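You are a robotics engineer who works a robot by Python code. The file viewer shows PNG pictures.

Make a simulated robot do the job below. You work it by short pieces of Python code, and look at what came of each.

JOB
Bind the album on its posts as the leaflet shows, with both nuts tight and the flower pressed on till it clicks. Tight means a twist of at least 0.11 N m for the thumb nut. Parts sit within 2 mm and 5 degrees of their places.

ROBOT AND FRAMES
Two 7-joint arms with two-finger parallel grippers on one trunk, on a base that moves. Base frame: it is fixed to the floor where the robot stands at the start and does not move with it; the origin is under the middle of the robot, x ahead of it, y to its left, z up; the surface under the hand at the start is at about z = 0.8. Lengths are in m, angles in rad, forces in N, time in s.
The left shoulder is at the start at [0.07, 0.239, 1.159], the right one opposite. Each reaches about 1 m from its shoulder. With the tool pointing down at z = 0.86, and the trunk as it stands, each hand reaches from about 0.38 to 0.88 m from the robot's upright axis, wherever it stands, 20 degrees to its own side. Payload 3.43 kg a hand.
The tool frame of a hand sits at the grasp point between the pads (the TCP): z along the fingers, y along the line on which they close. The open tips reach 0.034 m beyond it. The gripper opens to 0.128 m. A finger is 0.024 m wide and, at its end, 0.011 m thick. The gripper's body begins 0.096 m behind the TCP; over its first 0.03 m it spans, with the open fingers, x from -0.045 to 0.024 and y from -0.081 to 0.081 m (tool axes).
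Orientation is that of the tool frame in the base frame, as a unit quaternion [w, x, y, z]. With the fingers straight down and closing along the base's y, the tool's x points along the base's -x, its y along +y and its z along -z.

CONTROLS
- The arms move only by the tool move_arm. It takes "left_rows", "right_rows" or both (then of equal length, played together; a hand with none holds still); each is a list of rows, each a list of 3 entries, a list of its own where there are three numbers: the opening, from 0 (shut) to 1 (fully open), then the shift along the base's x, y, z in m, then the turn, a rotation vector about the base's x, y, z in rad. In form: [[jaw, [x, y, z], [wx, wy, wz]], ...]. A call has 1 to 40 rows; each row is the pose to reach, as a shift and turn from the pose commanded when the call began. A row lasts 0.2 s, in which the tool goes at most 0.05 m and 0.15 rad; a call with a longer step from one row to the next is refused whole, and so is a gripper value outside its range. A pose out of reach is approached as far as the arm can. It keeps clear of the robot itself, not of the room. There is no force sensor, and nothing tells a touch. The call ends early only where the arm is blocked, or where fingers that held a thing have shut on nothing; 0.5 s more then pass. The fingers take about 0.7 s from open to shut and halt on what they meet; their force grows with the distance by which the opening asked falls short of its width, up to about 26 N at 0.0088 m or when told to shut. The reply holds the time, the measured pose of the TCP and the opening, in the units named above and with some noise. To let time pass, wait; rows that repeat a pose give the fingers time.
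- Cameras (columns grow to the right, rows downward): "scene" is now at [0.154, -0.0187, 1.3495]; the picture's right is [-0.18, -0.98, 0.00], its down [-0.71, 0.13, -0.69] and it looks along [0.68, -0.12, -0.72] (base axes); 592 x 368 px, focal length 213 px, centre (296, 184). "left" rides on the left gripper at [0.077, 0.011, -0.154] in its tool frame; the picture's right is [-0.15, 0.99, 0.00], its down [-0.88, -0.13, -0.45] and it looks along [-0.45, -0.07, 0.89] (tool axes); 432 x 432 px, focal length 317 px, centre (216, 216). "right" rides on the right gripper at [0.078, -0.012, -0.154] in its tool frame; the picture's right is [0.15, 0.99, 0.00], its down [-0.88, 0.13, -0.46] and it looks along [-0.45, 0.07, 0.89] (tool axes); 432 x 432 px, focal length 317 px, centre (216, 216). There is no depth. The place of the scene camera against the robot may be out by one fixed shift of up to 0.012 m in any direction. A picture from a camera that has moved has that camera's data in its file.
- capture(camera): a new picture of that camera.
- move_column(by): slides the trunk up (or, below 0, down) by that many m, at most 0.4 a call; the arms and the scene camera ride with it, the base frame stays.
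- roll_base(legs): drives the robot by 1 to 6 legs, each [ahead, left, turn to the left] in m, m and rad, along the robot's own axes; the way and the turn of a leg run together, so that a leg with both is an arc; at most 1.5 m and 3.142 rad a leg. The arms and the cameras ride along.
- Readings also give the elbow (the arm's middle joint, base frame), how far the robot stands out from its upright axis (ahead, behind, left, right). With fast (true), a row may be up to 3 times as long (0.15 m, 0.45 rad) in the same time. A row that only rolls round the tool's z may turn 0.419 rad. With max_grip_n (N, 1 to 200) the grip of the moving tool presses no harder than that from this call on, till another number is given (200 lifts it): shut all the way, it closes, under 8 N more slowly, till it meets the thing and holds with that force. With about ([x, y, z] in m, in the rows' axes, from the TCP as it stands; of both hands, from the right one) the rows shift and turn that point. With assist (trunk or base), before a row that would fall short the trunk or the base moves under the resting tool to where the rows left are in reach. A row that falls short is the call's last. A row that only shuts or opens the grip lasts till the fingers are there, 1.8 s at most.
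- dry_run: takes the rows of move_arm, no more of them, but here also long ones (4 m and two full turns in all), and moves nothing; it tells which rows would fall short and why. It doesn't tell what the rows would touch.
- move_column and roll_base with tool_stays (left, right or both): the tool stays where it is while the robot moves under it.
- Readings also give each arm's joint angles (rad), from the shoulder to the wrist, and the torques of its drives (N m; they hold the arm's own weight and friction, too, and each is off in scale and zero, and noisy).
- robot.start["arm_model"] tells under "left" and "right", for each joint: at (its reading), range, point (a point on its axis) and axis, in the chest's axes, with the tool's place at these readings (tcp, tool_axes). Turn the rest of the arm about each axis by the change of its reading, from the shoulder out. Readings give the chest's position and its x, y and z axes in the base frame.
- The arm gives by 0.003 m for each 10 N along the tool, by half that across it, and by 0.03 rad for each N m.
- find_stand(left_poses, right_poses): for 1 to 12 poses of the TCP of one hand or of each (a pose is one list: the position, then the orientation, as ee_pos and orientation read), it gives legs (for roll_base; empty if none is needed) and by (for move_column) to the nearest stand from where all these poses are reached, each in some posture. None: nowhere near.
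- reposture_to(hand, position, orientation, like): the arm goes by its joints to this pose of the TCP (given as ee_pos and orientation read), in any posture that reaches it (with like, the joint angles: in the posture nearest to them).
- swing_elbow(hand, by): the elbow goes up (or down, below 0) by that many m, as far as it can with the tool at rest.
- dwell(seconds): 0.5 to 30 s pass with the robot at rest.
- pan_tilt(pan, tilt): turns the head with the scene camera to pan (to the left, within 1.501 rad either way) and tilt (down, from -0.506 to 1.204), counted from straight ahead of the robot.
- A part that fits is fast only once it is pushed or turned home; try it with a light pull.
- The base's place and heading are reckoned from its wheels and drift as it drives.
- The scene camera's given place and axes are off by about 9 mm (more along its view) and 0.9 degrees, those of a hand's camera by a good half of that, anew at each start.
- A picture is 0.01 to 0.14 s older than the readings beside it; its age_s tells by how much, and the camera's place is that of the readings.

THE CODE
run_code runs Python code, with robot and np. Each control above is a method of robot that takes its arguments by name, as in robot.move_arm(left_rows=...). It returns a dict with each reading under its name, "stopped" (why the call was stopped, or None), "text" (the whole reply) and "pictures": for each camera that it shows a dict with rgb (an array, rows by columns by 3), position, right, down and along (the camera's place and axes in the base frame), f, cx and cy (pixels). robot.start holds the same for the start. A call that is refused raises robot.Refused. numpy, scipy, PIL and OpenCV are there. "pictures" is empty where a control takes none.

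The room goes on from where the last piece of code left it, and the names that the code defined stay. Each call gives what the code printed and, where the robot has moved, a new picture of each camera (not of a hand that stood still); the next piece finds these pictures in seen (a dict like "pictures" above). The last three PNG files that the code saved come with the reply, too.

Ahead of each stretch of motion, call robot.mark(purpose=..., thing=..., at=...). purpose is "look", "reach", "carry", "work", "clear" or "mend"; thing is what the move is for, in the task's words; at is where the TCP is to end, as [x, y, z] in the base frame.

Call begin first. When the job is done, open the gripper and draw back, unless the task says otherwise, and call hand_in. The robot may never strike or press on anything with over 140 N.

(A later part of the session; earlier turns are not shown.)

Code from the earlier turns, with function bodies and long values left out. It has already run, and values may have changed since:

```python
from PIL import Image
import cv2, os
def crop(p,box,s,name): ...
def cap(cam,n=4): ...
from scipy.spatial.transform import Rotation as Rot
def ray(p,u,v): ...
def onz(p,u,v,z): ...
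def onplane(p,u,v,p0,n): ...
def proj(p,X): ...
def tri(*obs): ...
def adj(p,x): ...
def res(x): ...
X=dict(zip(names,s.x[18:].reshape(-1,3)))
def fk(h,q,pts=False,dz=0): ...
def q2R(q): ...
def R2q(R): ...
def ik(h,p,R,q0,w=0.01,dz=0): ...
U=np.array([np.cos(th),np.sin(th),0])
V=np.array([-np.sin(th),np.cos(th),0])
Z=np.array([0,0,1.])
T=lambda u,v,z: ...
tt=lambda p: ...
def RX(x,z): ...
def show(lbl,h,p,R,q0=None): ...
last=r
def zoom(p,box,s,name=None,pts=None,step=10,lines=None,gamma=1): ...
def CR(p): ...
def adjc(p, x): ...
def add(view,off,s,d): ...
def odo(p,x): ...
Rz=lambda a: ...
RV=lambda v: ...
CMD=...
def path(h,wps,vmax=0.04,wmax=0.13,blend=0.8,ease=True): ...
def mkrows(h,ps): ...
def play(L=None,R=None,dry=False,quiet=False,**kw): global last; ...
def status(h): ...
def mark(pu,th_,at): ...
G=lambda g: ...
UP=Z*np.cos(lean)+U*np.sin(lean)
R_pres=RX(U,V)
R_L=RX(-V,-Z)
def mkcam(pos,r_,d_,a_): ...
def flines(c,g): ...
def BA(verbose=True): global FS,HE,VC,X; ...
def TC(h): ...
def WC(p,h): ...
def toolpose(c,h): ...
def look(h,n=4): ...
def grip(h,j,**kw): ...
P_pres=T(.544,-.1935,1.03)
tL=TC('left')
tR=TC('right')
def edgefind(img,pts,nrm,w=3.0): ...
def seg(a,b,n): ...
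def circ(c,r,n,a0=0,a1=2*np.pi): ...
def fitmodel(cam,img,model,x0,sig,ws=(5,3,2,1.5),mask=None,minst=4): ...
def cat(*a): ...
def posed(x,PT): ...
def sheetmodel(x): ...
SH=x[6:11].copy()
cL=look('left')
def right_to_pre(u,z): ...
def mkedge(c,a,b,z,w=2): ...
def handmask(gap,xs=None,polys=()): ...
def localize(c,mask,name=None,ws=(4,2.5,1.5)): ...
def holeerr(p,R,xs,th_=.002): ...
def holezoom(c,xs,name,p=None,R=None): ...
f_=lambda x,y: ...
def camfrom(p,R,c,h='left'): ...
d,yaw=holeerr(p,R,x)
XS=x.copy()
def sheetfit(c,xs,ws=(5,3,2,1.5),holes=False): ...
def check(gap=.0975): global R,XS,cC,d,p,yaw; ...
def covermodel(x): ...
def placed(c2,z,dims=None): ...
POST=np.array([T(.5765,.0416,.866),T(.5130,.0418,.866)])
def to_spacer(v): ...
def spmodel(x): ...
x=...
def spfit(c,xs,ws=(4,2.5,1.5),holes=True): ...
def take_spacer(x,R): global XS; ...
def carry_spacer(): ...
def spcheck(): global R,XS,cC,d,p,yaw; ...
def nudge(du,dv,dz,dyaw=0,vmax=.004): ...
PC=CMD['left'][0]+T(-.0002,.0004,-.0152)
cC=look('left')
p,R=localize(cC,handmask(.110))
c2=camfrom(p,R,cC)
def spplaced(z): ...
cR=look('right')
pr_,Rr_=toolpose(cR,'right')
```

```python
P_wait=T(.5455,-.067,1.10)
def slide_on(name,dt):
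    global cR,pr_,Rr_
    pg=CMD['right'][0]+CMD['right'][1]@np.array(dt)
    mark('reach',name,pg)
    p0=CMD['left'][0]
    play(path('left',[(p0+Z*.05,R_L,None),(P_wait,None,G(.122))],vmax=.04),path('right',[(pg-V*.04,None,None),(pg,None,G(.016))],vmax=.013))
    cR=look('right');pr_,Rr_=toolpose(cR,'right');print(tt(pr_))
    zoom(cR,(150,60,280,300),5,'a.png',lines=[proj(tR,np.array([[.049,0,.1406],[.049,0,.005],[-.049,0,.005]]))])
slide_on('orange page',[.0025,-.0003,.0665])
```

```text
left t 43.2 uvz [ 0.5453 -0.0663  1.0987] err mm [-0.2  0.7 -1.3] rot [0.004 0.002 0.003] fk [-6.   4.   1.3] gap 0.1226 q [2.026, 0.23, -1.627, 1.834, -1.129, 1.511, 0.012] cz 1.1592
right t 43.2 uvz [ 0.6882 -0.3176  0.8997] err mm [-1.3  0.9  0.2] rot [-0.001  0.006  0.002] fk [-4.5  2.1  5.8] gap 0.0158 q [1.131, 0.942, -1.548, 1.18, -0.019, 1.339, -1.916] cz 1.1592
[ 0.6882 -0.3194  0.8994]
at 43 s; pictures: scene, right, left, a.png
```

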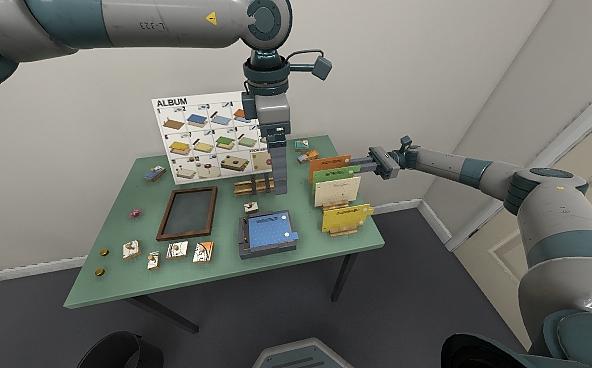

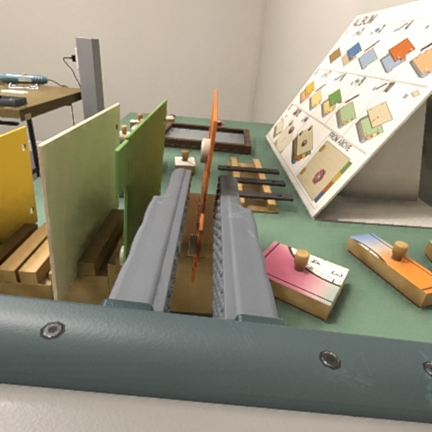

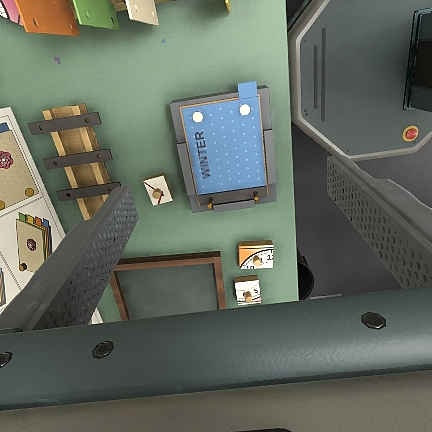

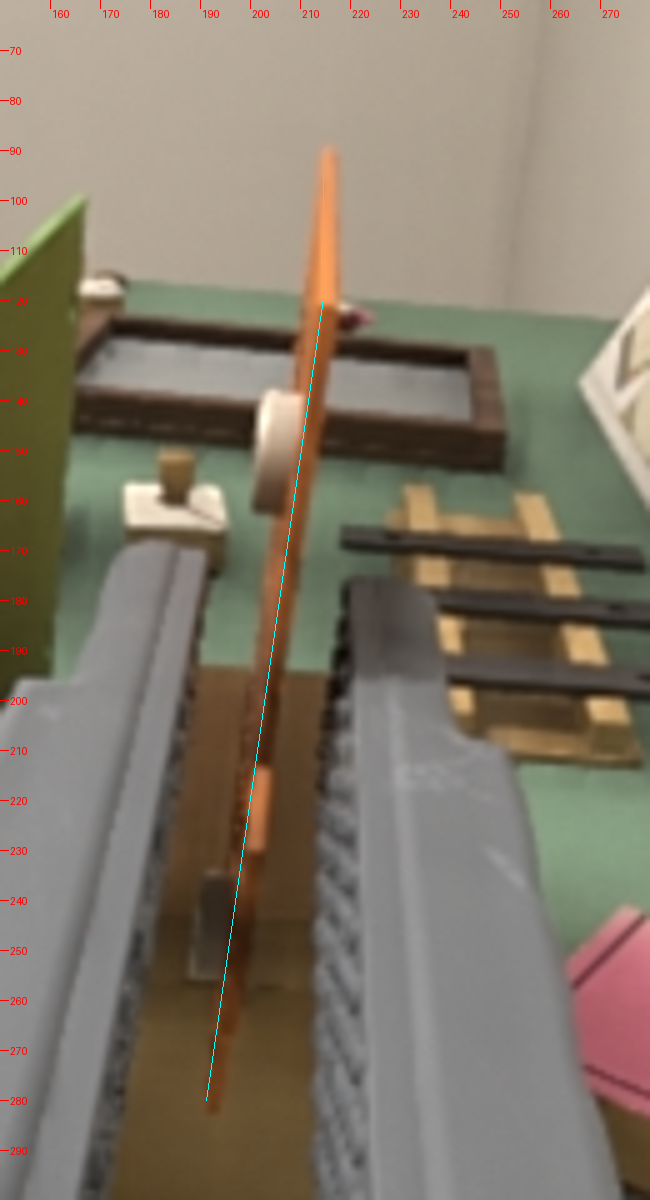

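```python
def present(name,lift,dims=None,th_=.002):
    global XS,cL,cR
    grip('right',0.0,max_grip_n=20)
    mark('carry',name,P_pres);p0=CMD['right'][0]
    play(R=path('right',[(p0+UP*lift,None,None),(P_pres,R_pres,None)],vmax=.03,wmax=.135))
    cL=look('left');cR=look('right')
    x0=np.r_[-.005,0,.067-th_/2,0,0,0,SH if dims is None else dims]
    XS,sd,inf=fitmodel(tL,cL['rgb'],sheetmodel,x0,[.005,.005,.003,.02,.02,.02]+[1e-5]*5,ws=(6,4,2,1.5))
    print(XS[:6],inf['med'],inf['n']);zoom(cL,(90,0,340,230),4,'a.png',pts=inf['uv'][::2])
present('orange page',.12)
```

```text
right t 44.2 uvz [ 0.6886 -0.3178  0.9001] err mm [-0.9  0.7  0.6] rot [ 0.     0.001 -0.001] fk [-4.6  1.9  5.6] gap 0.0013 q [1.129, 0.944, -1.546, 1.183, -0.019, 1.335, -1.92] cz 1.1593
right t 48.1 uvz [ 0.5433 -0.1933  1.0318] err mm [-0.7  0.2  1.8] rot [-0.001 -0.003 -0.006] fk [-4.7  2.1  2.6] gap 0.0014 q [1.518, 1.19, -1.878, 2.059, 0.162, 0.726, -0.466] cz 1.1611
[-0.0066  0.0008  0.0667  0.0131  0.0099  0.0078] 0.10876315822923258 132
at 48 s; pictures: scene, right, a.png
```

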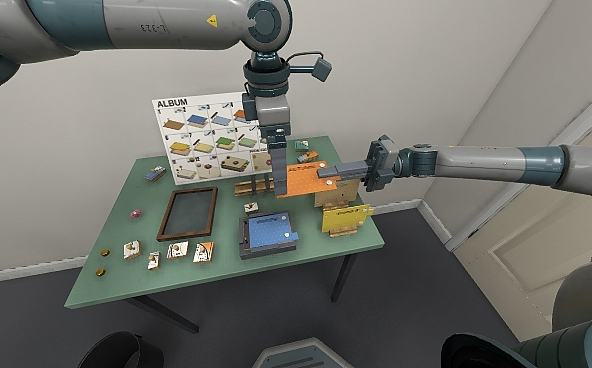

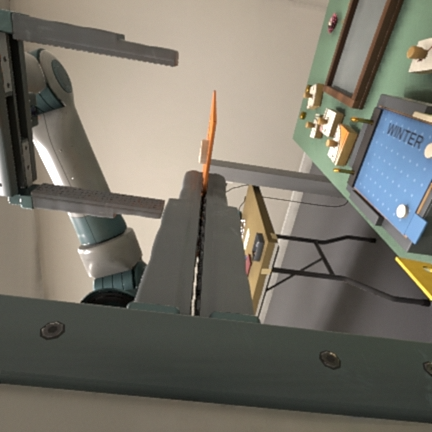

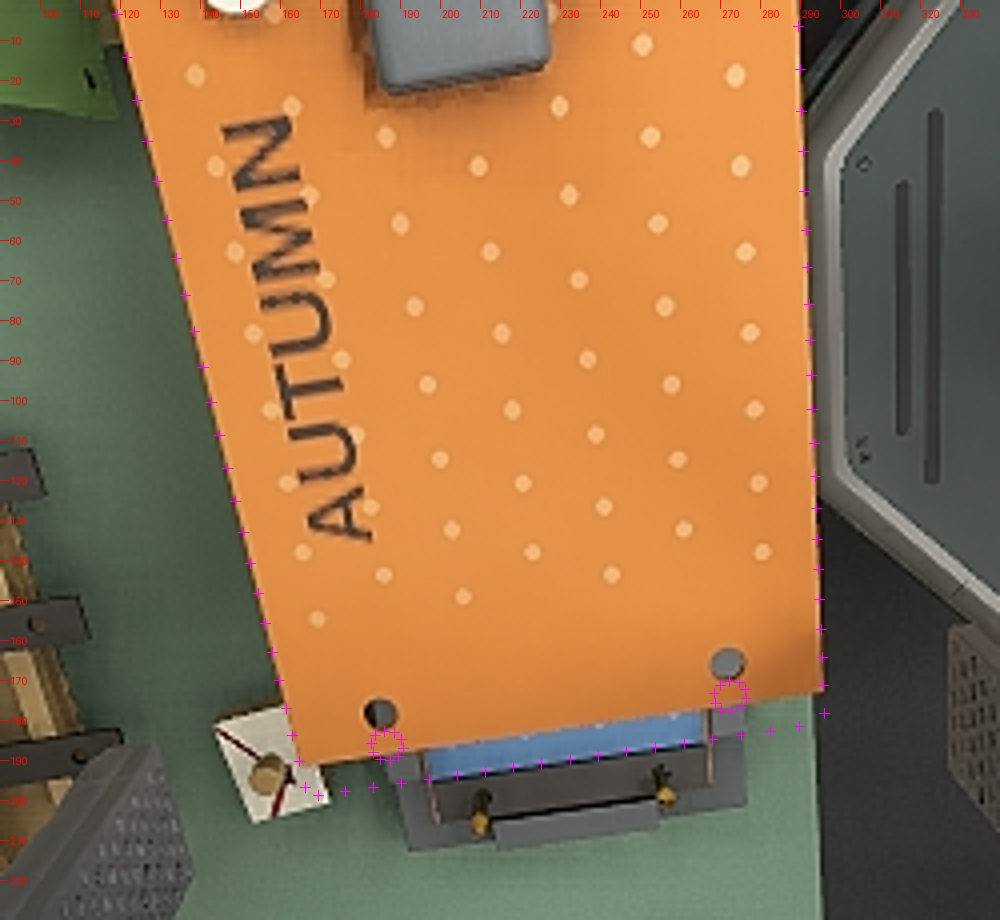

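```python
def sheetfit(c,xs,ws=(3,2,1.5),holes=True,dxs=(0,),dths=(0,)):
    best=None
    for dx in dxs:
      for dth in dths:
        x0=xs.copy();x0[4]+=dth;x0[2]-=dth*xs[0];x0[0]+=dx
        x,sd,inf=fitmodel(tL,c['rgb'],(sheetmodel if holes else lambda x:tuple(a[:-40] for a in sheetmodel(x))),x0,[.005,.003,.003,.01,.03,.02]+[1e-5]*5,ws=ws)
        sc=inf['n']-100*inf['med']
        if best is None or sc>best[0]: best=(sc,x,inf)
    _,x,inf=best;print('sheet',x[:6],round(inf['med'],2),inf['n']);return x,inf
XS,inf=sheetfit(cL,XS,dxs=(0,.003,.006))
def straddle(name,ztop=.0275):
    global XS,cL
    tgt=np.array([-.007,0,ztop]);PG=CMD['left'][0]+R_L@(XS[:3]-tgt)
    mark('reach',name,PG)
    play(L=path('left',[(PG,Rz(-XS[5])@CMD['left'][1],G(XS[6]+.011))],vmax=.02))
    cL=look('left');XS[:3]=tgt;XS[5]=0;XS,inf=sheetfit(cL,XS,dxs=(-.002,0,.002),ws=(5,3,2,1.5));zoom(cL,(90,0,340,230),4,'a.png',pts=inf['uv'][::2])
    zoom(look('right'),(130,30,280,260),3,'b.png')
assert abs(XS[0])<.002
straddle('orange page')
```

```text
sheet [-0.0004  0.0008  0.0667  0.0098  0.0112  0.0079] 0.11 159
left t 49.3 uvz [ 0.5426 -0.0719  1.0594] err mm [-2.1  1.7 -1.4] rot [ 0.003  0.003 -0.002] fk [-5.9  4.4  0.2] gap 0.1087 q [1.972, 0.215, -1.662, 1.869, -1.196, 1.461, 0.04] cz 1.1611
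sheet [-0.0081 -0.0005  0.0285  0.0022  0.0108 -0.0024] 0.11 162
at 49 s; pictures: scene, left, a.png, b.png
```

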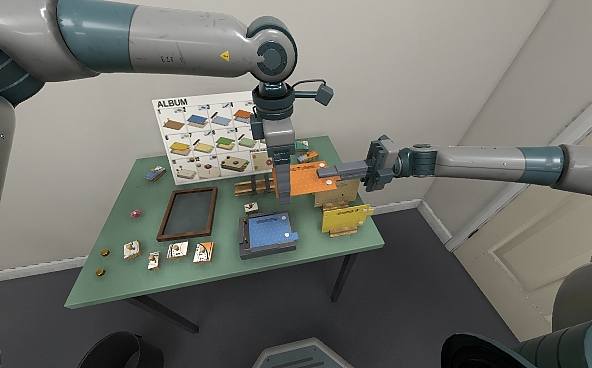

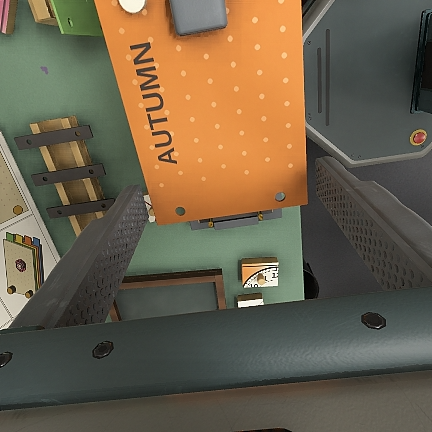

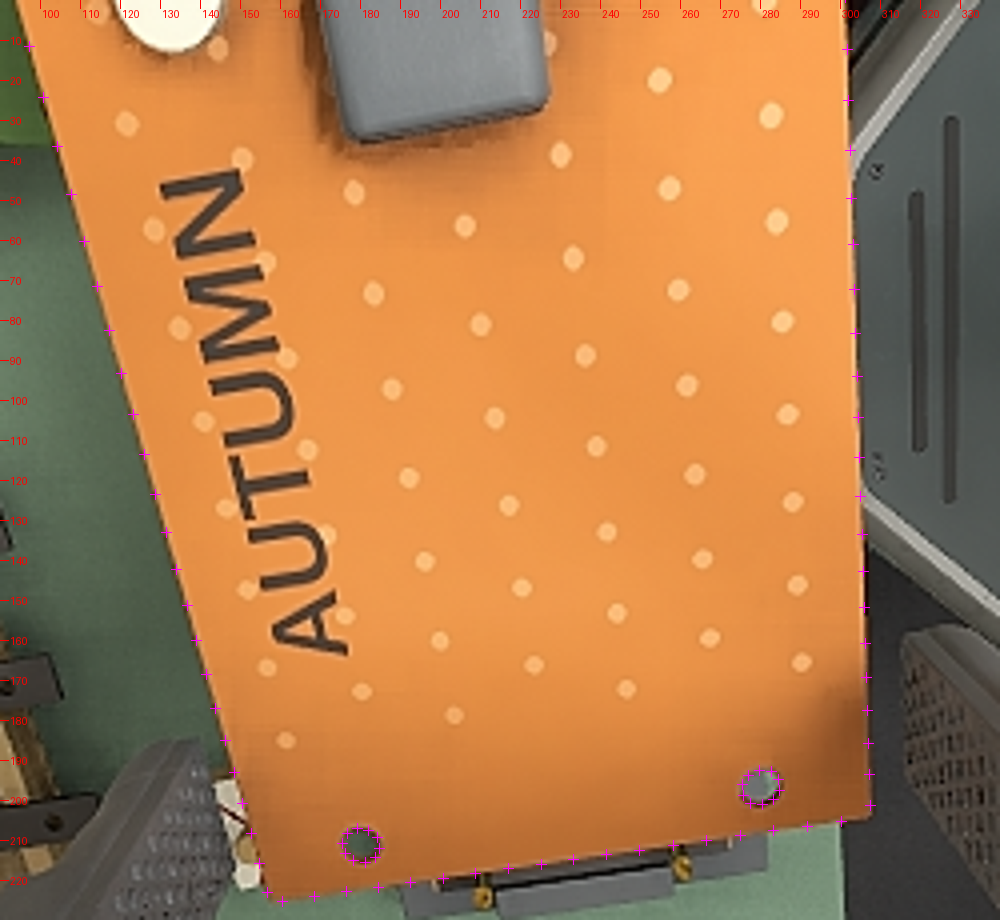

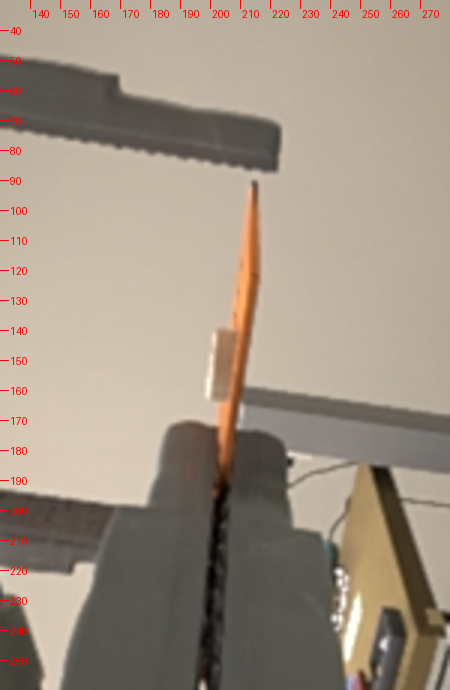

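```python
def takeover(name,f=15):
    global XS
    grip('left',0.0,max_grip_n=f)
    assert abs(last['left_finger_gap']-XS[6])<.002
    mark('clear',name,CMD['right'][0]);grip('right',G(.022))
    c=look('left');XS,inf=sheetfit(c,XS);assert inf['n']>140 and abs(XS[4])<.03
def carry_sheet(name,pr,th_=.002):
    p0=CMD['left'][0];PB=T(.5448+.0014+XS[1],.0417+XS[0]-.0015,.866+.003+XS[2]+th_)
    mark('carry',name,PB)
    play(path('left',[(p0+V*.04,None,None),(PB+Z*.05-V*.004,R_L,None),(PB,None,None)],vmax=.018),pr)
def check(th_=.002,holes=False):
    global XS,p,R,d,yaw,cC
    cC=look('left');XS,inf=sheetfit(cC,XS,holes=holes,ws=(2.5,1.5));p,R=localize(cC,handmask(XS[6],XS));d,yaw=holeerr(p,R,XS,th_)
    zoom(cC,(120,140,340,240),6,'b.png',pts=np.r_[proj(tL,(POST-p)@R),inf['uv'][::4]],gamma=.8);print('tq',last['left_joint torques'],tt(Rot.from_matrix(R@R_L.T).as_rotvec()))
takeover('orange page');carry_sheet('orange page',right_to_pre(.5208,.8555));check()
```

```text
left t 50.3 uvz [ 0.5425 -0.0724  1.059 ] err mm [-2.2  1.2 -1.8] rot [ 0.002  0.006 -0.   ] fk [-5.2  3.7  0.4] gap 0.0979 q [1.97, 0.215, -1.66, 1.866, -1.196, 1.461, 0.038] cz 1.1611
right t 51.1 uvz [ 0.5435 -0.1932  1.0317] err mm [-0.5  0.3  1.7] rot [-0.002  0.001 -0.001] fk [-4.6  2.2  3. ] gap 0.0225 q [1.517, 1.19, -1.876, 2.059, 0.162, 0.726, -0.464] cz 1.1611
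sheet [-0.0085  0.0001  0.029   0.0001  0.0118 -0.0015] 0.11 161
left t 55.2 uvz [0.5454 0.033  0.8999] err mm [-0.9  1.3 -0.1] rot [ 0.001  0.002 -0.001] fk [-3.8  3.5  1.5] gap 0.0977 q [1.754, 0.442, -1.859, 2.093, -1.529, 1.307, 0.058] cz 1.1589
right t 55.2 uvz [ 0.5183 -0.3858  0.8563] err mm [-2.5 -0.8  0.8] rot [ 0.006  0.004 -0.006] fk [-4.7  1.2  4.1] gap 0.0225 q [1.094, 1.265, -1.817, 1.522, 0.077, 1.328, -2.232] cz 1.1589
sheet [-0.0084  0.0001  0.0288 -0.0002  0.0095 -0.002 ] 0.1 121
loc [0.5452 0.0339 0.9003] d [-0.9  0.6 -0.2 -0.5 -5.1  0. ] sd [0.08 0.07 0.06] 0.2 174
post-hole mm [[-0.64, -0.85, -4.56], [-0.3, -0.5, -4.31]] yaw -0.0055
tq [22.12, -2.35, 7.32, 0.64, 0.06, 0.36, -0.23] [ 0.0017 -0.0042  0.0004]
at 55 s; pictures: scene, right, left, b.png
```

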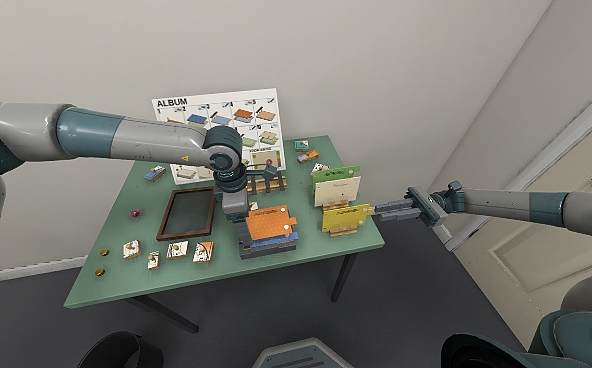

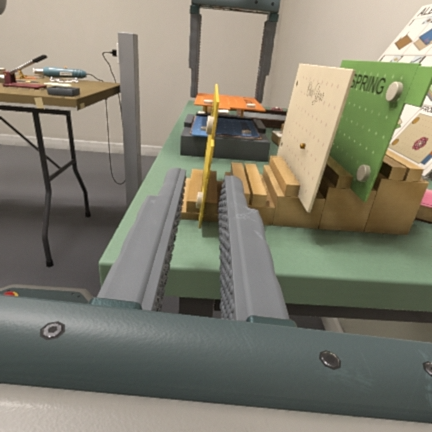

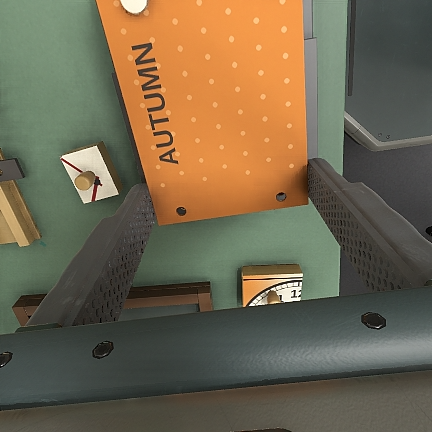

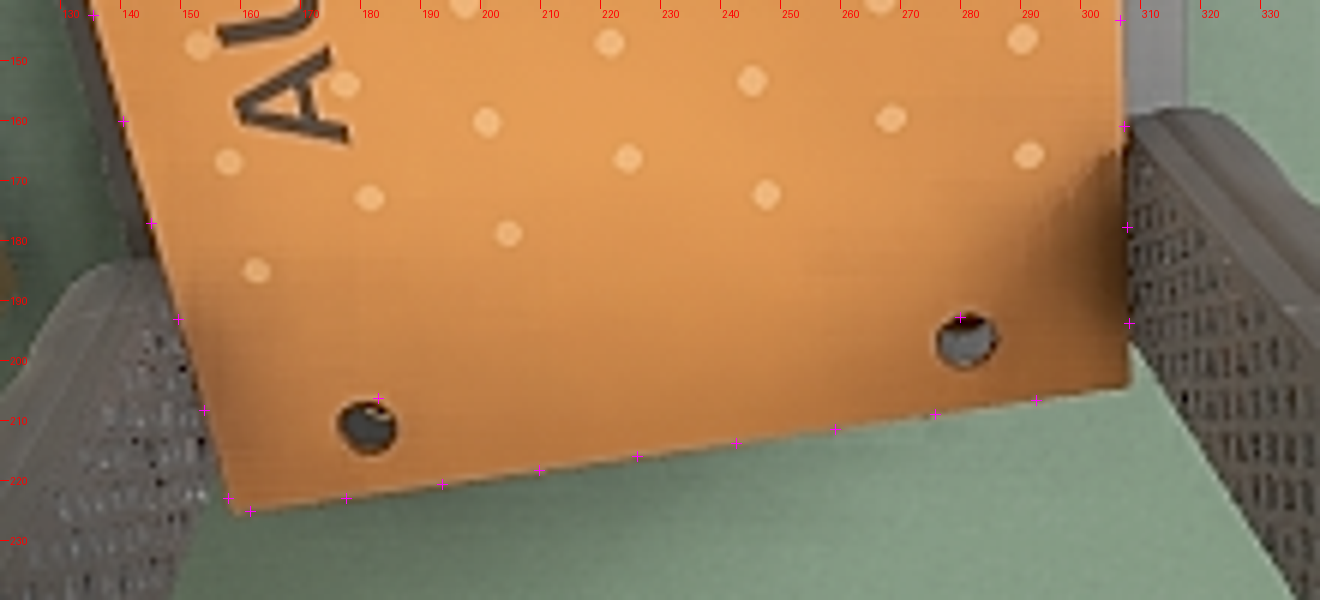

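```python
mark('carry','orange page',CMD['left'][0]-Z*.026)
nudge(d[0],d[1],-.009,-.003);check()
```

```text
left t 56.3 uvz [0.544  0.0325 0.8902] err mm [-1.8  1.5 -0.8] rot [0.001 0.002 0.002] fk [-4.9  4.   2.4] gap 0.0977 q [1.742, 0.438, -1.868, 2.096, -1.548, 1.302, 0.066] cz 1.1589
sheet [-0.0085  0.0001  0.0289 -0.0009  0.0101 -0.002 ] 0.1 121
loc [0.5441 0.034  0.8915] d [-0.2 -0.3 -0.1  1.  -0.9 -2.4] sd [0.06 0.06 0.05] 0.2 192
post-hole mm [[0.57, -1.03, 4.34], [0.91, -0.69, 4.33]] yaw -0.0053
tq [20.91, -1.84, 7.74, 1.73, -0.02, 0.26, -0.29] [ 0.003  -0.0007  0.0002]
at 56 s; pictures: scene, left, b.png
```

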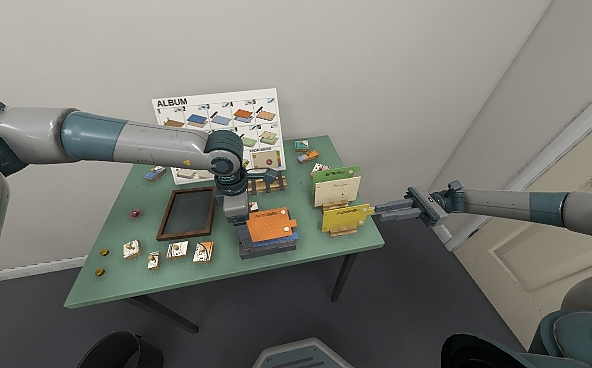

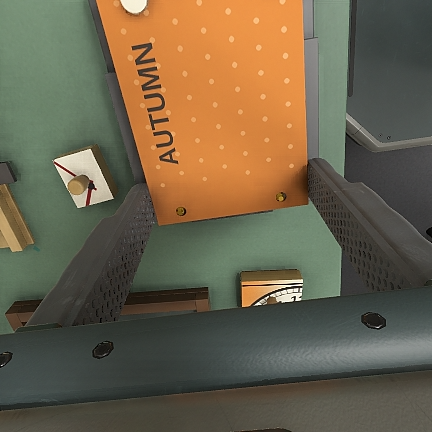

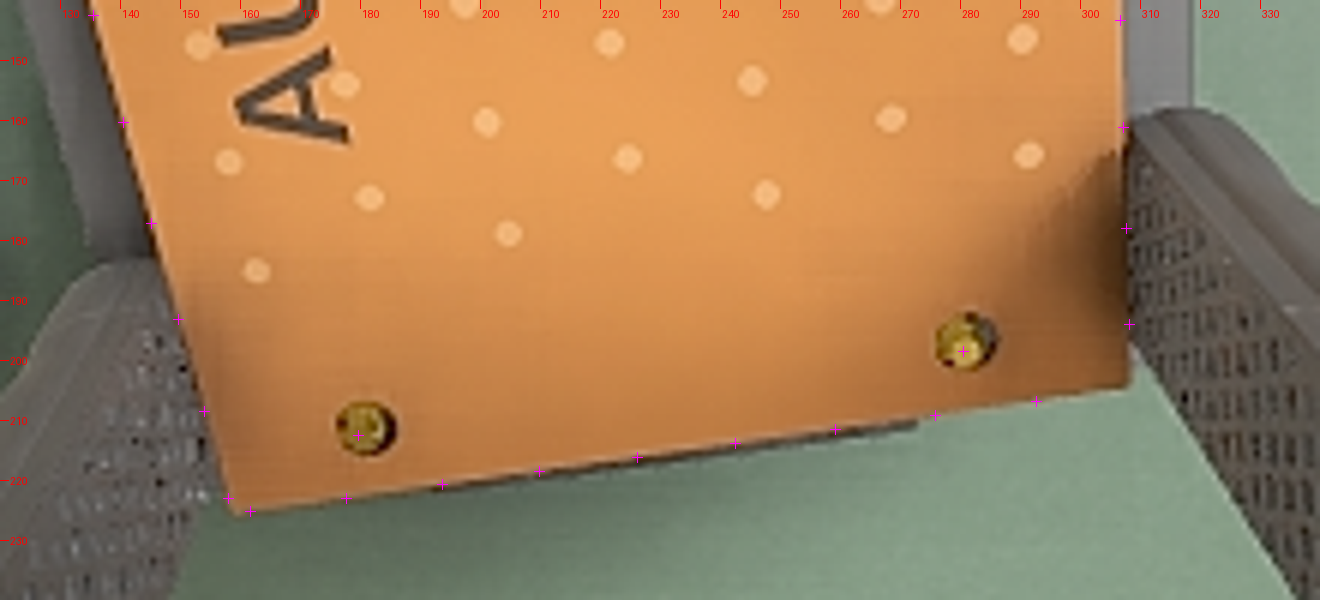

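```python
def setdown(name,ztcp,k=.7,gap=.110):
    global cC,p,R,c2
    nudge(k*d[0],k*d[1],ztcp-p[2],vmax=.006)
    mark('clear',name,CMD['left'][0]);grip('left',G(gap))
    cC=look('left');p,R=localize(cC,handmask(gap));c2=camfrom(p,R,cC)
def outline(z,W=.0975,Ls=.1356,e=.0079):
    return proj(c2,np.array([T(.5448+a*W/2,.0417+b,z) for a,b in[(1,e-Ls),(1,e),(-1,e),(-1,e-Ls),(1,e-Ls)]]))
setdown('orange page',.8745)
zoom(cC,(80,0,350,260),4,'a.png',lines=[outline(.840)]);zoom(look('right'),(170,90,280,170),10,'b.png')
```

```text
left t 57.7 uvz [0.5436 0.0314 0.8739] err mm [-2.7  1.  -0.1] rot [0.005 0.003 0.002] fk [-4.8  3.   1.9] gap 0.0977 q [1.723, 0.426, -1.897, 2.087, -1.58, 1.278, 0.073] cz 1.1592
left t 58.2 uvz [0.5445 0.0296 0.8724] err mm [-1.8 -0.8 -1.6] rot [0.005 0.006 0.002] fk [-5.6  2.4  1.9] gap 0.1099 q [1.723, 0.424, -1.897, 2.086, -1.576, 1.278, 0.073] cz 1.1592
loc [0.544  0.0316 0.8742] d [-0.2 -0.4  0.3 -2.8 -3.3  0.3] sd [0.05 0.04 0.04] 0.19 240
at 58 s; pictures: scene, left, a.png, b.png
```

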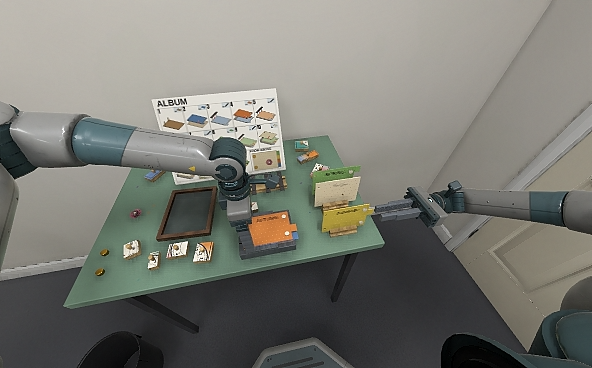

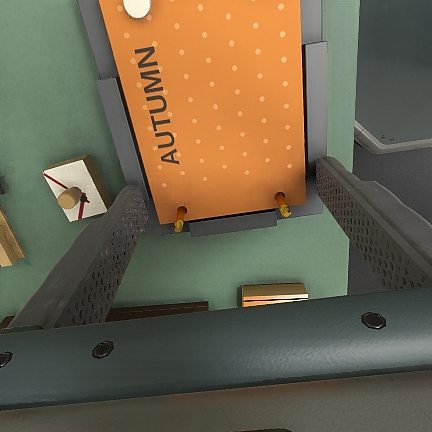

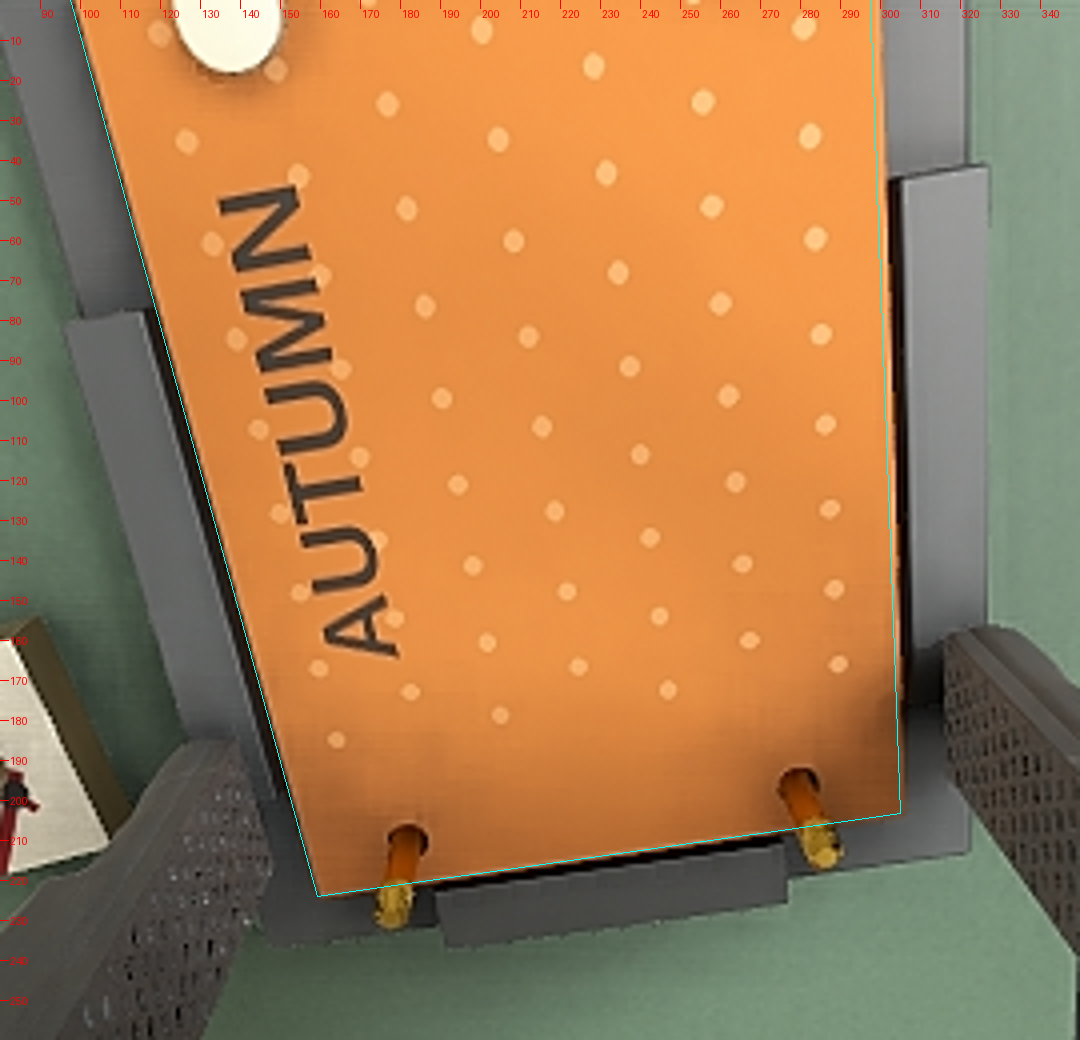

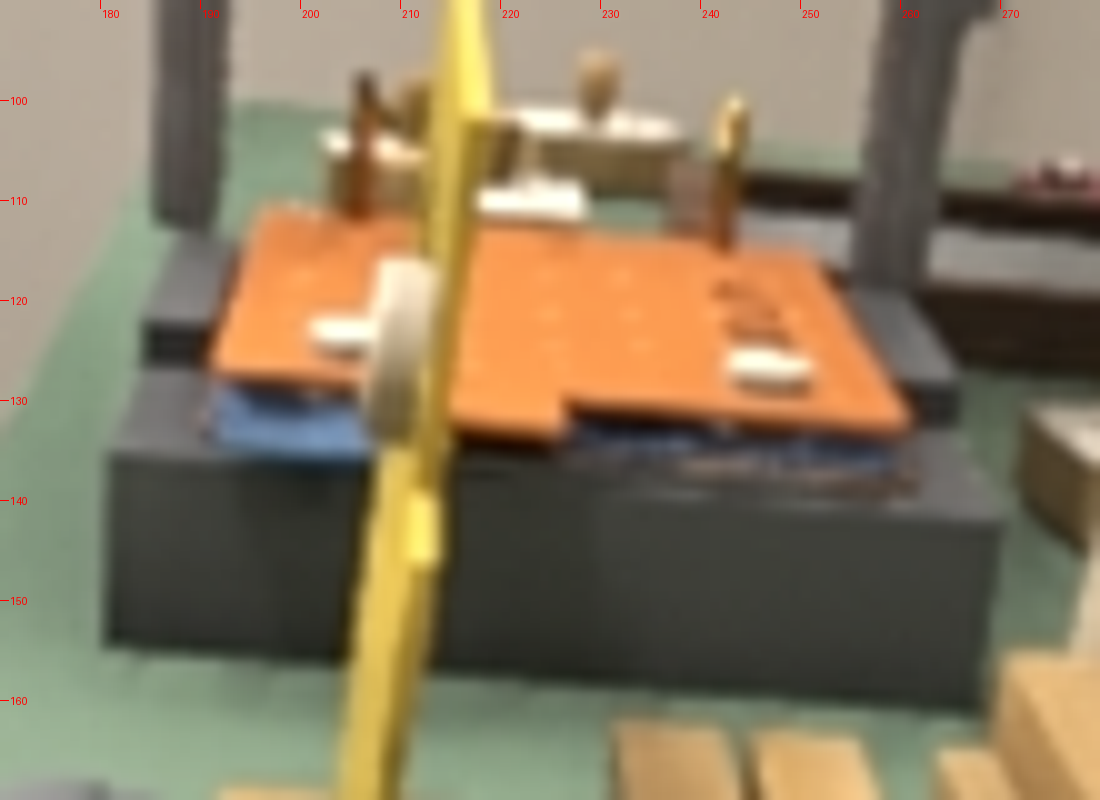

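```python
def see_spacer(v):
    global cC,p,R,x
    cC=look('left');p,R=toolpose(cC,'left');x0=np.r_[(T(.754,v,.817)-p)@R,0,0,0]
    x,inf=spfit(cC,x0);print('world',tt(p+R@x[:3]));zoom(cC,(120,130,340,230),6,'c.png',pts=inf['uv'][::2],gamma=.7);return inf
to_spacer(.0105);inf=see_spacer(.012)
```

```text
left t 60.9 uvz [0.7545 0.0122 0.8677] err mm [-2.   1.7  1.7] rot [ 0.005  0.006 -0.001] fk [-6.   2.6  5.2] gap 0.1099 q [1.639, 0.239, -1.847, 1.293, -1.433, 1.346, -0.539] cz 1.1586
spacer [ 0.0001 -0.0003  0.0505  0.0068  0.0117  0.0035] sd [0.0001 0.0001 0.0002] 0.13 150
world [0.7546 0.0117 0.8181]
at 61 s; pictures: scene, left, c.png
```

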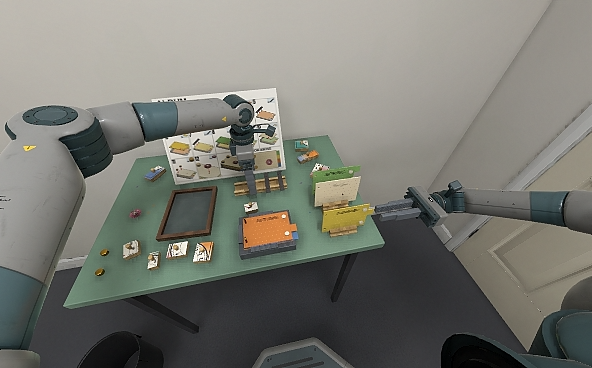

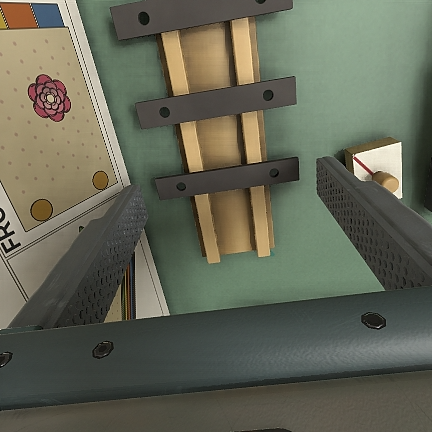

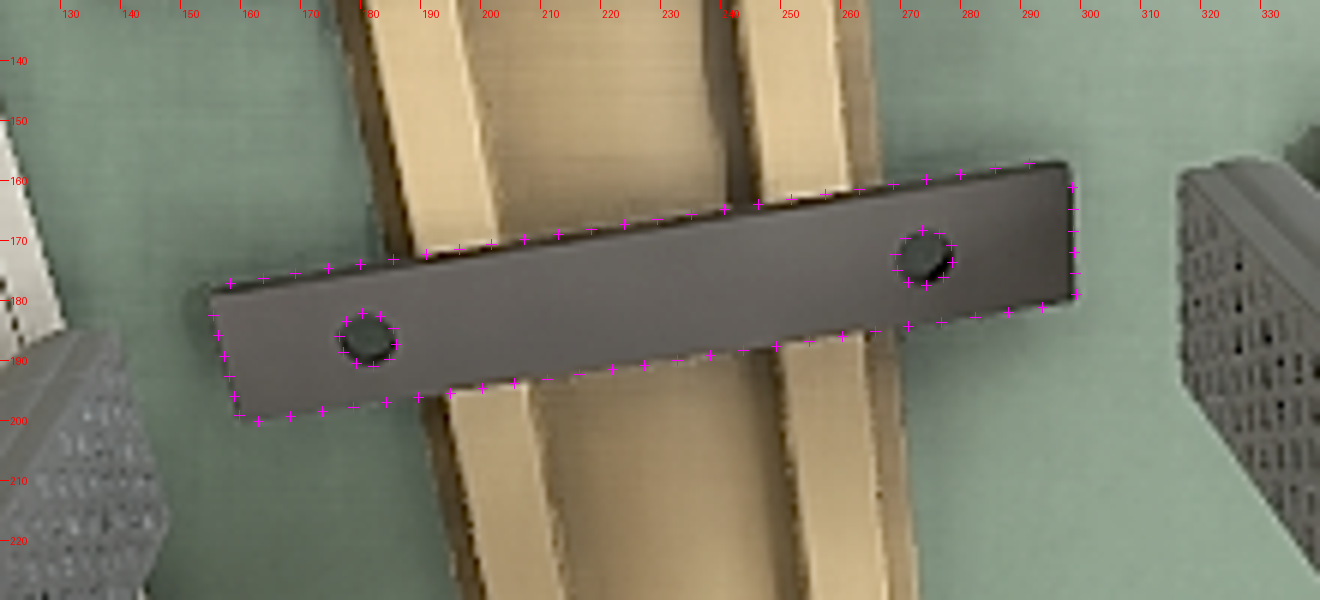

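```python
cLeaf=cC
def rectify(c,o,ex,ey,w,h,ppm):
    gx,gy=np.meshgrid((np.arange(int(w*ppm))+.5)/ppm,(np.arange(int(h*ppm))+.5)/ppm)
    uv=proj(c,o+gx[...,None]*ex+gy[...,None]*ey).astype(np.float32)-.5
    return Image.fromarray(cv2.remap(c['rgb'],uv[...,0],uv[...,1],cv2.INTER_CUBIC))
lu=U*.5+Z*.866
def carry_spacer():
    u0,v0,z0=tt(CMD['left'][0]);v1=.0417+XS[0]-.002;z1=.866+.002+XS[2]+.004
    PB=T(.5448+.0014+XS[1],v1,z1)
    mark('carry','spacer strip',PB)
    play(L=path('left',[(T(u0-.005,v0,.895),R_L,None),(T(.64,v1+(v0-v1)*.3,.925),None,None),(PB+Z*.02+U*.005,None,None),(PB,None,None)],vmax=.025))
x[2]-=.001
take_spacer(x,R);carry_spacer();spcheck()
rectify(cLeaf,T(.824,.03,.8035)+lu*.11,-V,-lu,.16,.11,6000).save('c.png')
```

```text
left t 62.3 uvz [0.7546 0.0122 0.8425] err mm [-2.1  1.7 -0.5] rot [0.005 0.006 0.002] fk [-5.7  4.1  2.9] gap 0.1099 q [1.604, 0.237, -1.859, 1.283, -1.459, 1.316, -0.539] cz 1.1586
left t 63.8 uvz [0.7546 0.0123 0.8424] err mm [-2.2  1.8 -0.6] rot [ 0.003  0.003 -0.001] fk [-5.4  3.5  3.4] gap 0.0975 q [1.604, 0.239, -1.857, 1.286, -1.461, 1.312, -0.538] cz 1.1586
spacer [0.001  0.0001 0.0243 0.0025 0.018  0.0022] sd [0.0001 0.0001 0.0001] 0.15 149
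left t 66.9 uvz [0.5451 0.0437 0.8978] err mm [-1.1  3.1  1.5] rot [ 0.003  0.003 -0.004] fk [-5.1  3.7  2.6] gap 0.0975 q [1.759, 0.461, -1.874, 2.107, -1.534, 1.299, 0.047] cz 1.1589
spacer [0.0011 0.0001 0.0239 0.0074 0.0424 0.0051] sd [0.0001 0.0001 0.0001] 0.11 120
loc [0.5448 0.0437 0.8975] d [-1.  -0.4  0.3 -0.5 -3.4  1.3] sd [0.07 0.05 0.05] 0.19 190
post-hole mm [[-0.26, -0.78, -6.16], [0.14, -0.9, -5.58]] yaw 0.0019
tq [21.0, -2.75, 7.16, 1.7, -0.1, 0.42, -0.17] [ 0.002  -0.0017 -0.0001]
at 67 s; pictures: scene, left, a.png, b.png, c.png
```

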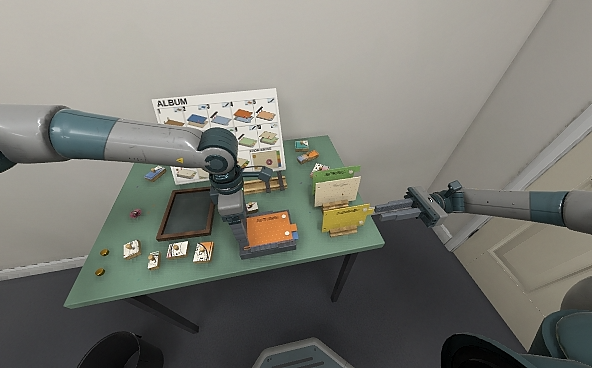

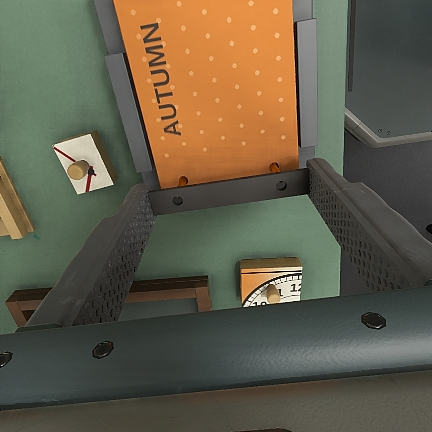

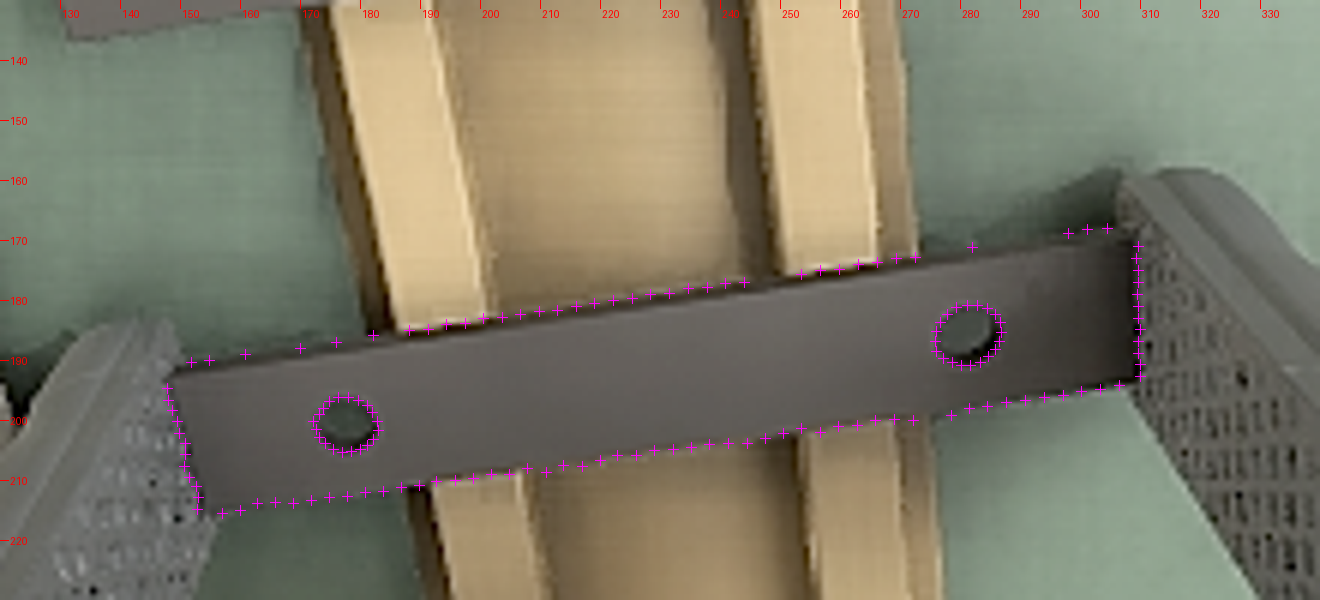

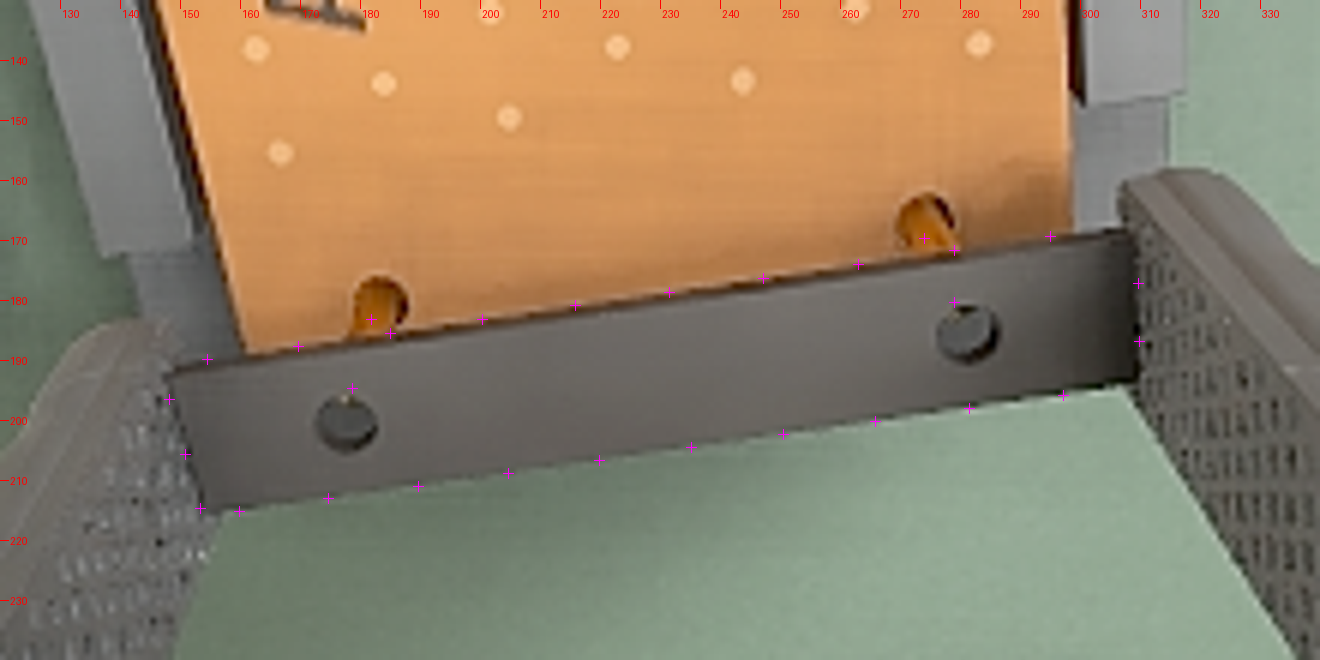

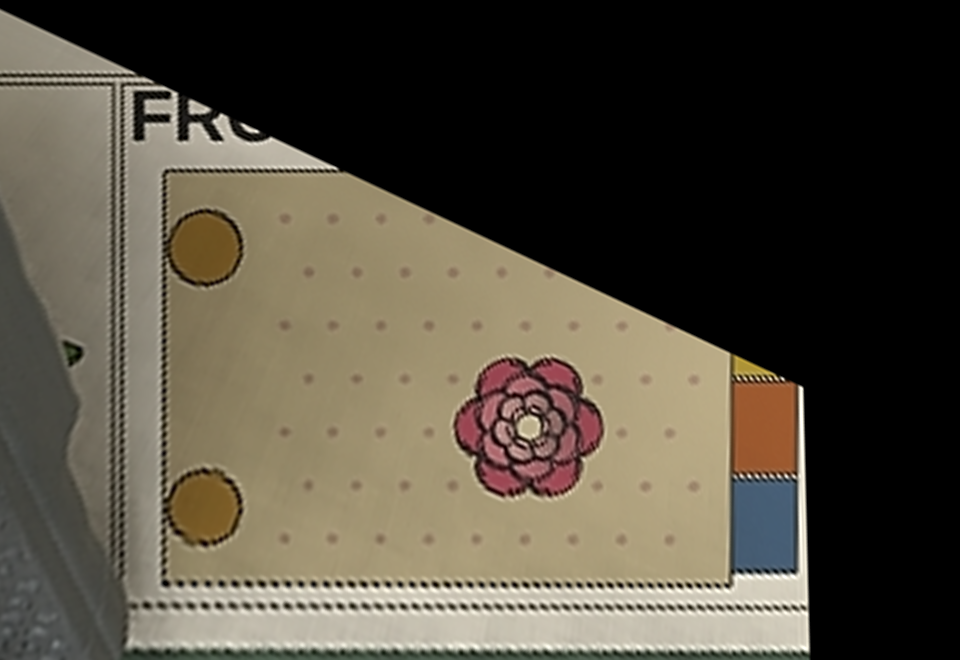

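```python
mark('carry','spacer strip',CMD['left'][0]-Z*.022)
nudge(d[0],-.0005,-.009);spcheck()
```

```text
left t 68.0 uvz [0.5449 0.0414 0.8874] err mm [-1.3  1.2  0.1] rot [ 0.003  0.003 -0.004] fk [-4.9  3.3  2.4] gap 0.0975 q [1.744, 0.456, -1.883, 2.103, -1.553, 1.292, 0.052] cz 1.1589
spacer [0.0011 0.0001 0.0238 0.0091 0.0542 0.0059] sd [0.0001 0.0001 0.0001] 0.12 112
loc [0.5446 0.0423 0.8884] d [ 0.9 -0.   0.7  0.6 -5.   1.8] sd [0.06 0.05 0.05] 0.17 204
post-hole mm [[0.07, 0.68, 2.77], [0.47, 0.48, 3.42]] yaw 0.0033
tq [21.35, -3.12, 6.95, 1.56, -0.07, 0.21, -0.18] [ 0.0012 -0.001  -0.0008]
at 68 s; pictures: scene, left, b.png
```

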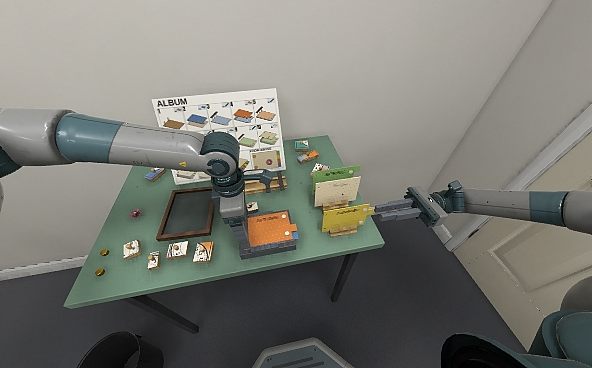

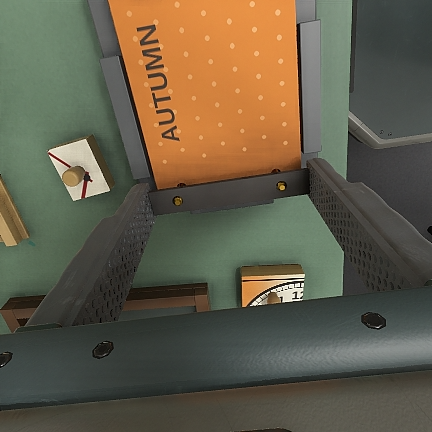

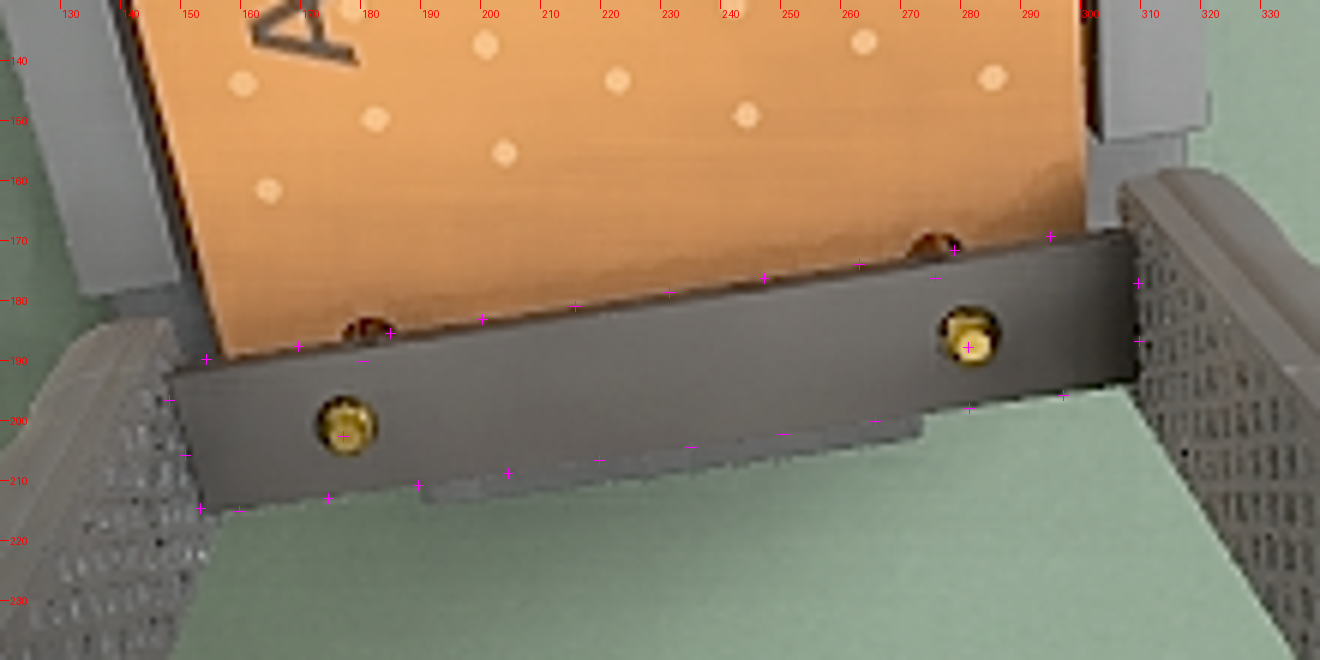

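```python
setdown('spacer strip',.8752,k=.5);spplaced(.844)
def see_page(pre):
    global cR,pr_,Rr_
    cR=look('right');pr_,Rr_=toolpose(cR,'right');print(tt(pr_),'cmd',tt(CMD['right'][0]))
    ns=[n for n in X if n[0]==pre and n[1:] in('TL','TR','BL','BR')]
    for n in ns: print(n,(X[n]-pr_)@Rr_)
    zoom(cR,(160,70,270,240),6,'a.png',pts=[proj(cR,X[n]) for n in ns],lines=[proj(tR,np.array([[.049,0,.207],[.049,0,.071],[-.049,0,.071]]))])
see_page('y')
```

```text
left t 69.1 uvz [0.5445 0.0409 0.8753] err mm [-1.9  0.4  1.2] rot [ 0.003  0.003 -0.004] fk [-5.3  3.2  2.6] gap 0.0975 q [1.721, 0.454, -1.894, 2.1, -1.581, 1.283, 0.059] cz 1.1589
left t 69.6 uvz [0.5441 0.0416 0.874 ] err mm [-2.2  1.1 -0.1] rot [ 0.004  0.005 -0.004] fk [-5.   3.   2.3] gap 0.1095 q [1.721, 0.454, -1.895, 2.1, -1.583, 1.281, 0.059] cz 1.1589
loc [0.5446 0.0427 0.8741] d [-0.4 -0.6 -0.7 -0.3 -2.4 -0.9] sd [0.05 0.04 0.04] 0.19 225
spacer [ 0.001  -0.0011  0.0297 -0.0121 -0.0136  0.0014] sd [0.0001 0.0001 0.0002] 0.22 122
spacer at [0.5456 0.0418 0.8444]
[ 0.5181 -0.3866  0.8546] cmd [ 0.5208 -0.385   0.8555]
yBL [-0.0488  0.0028  0.2059]
yTL [0.05   0.0017 0.2065]
yTR [0.0495 0.0024 0.0709]
at 70 s; pictures: scene, left, b.png, a.png
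```

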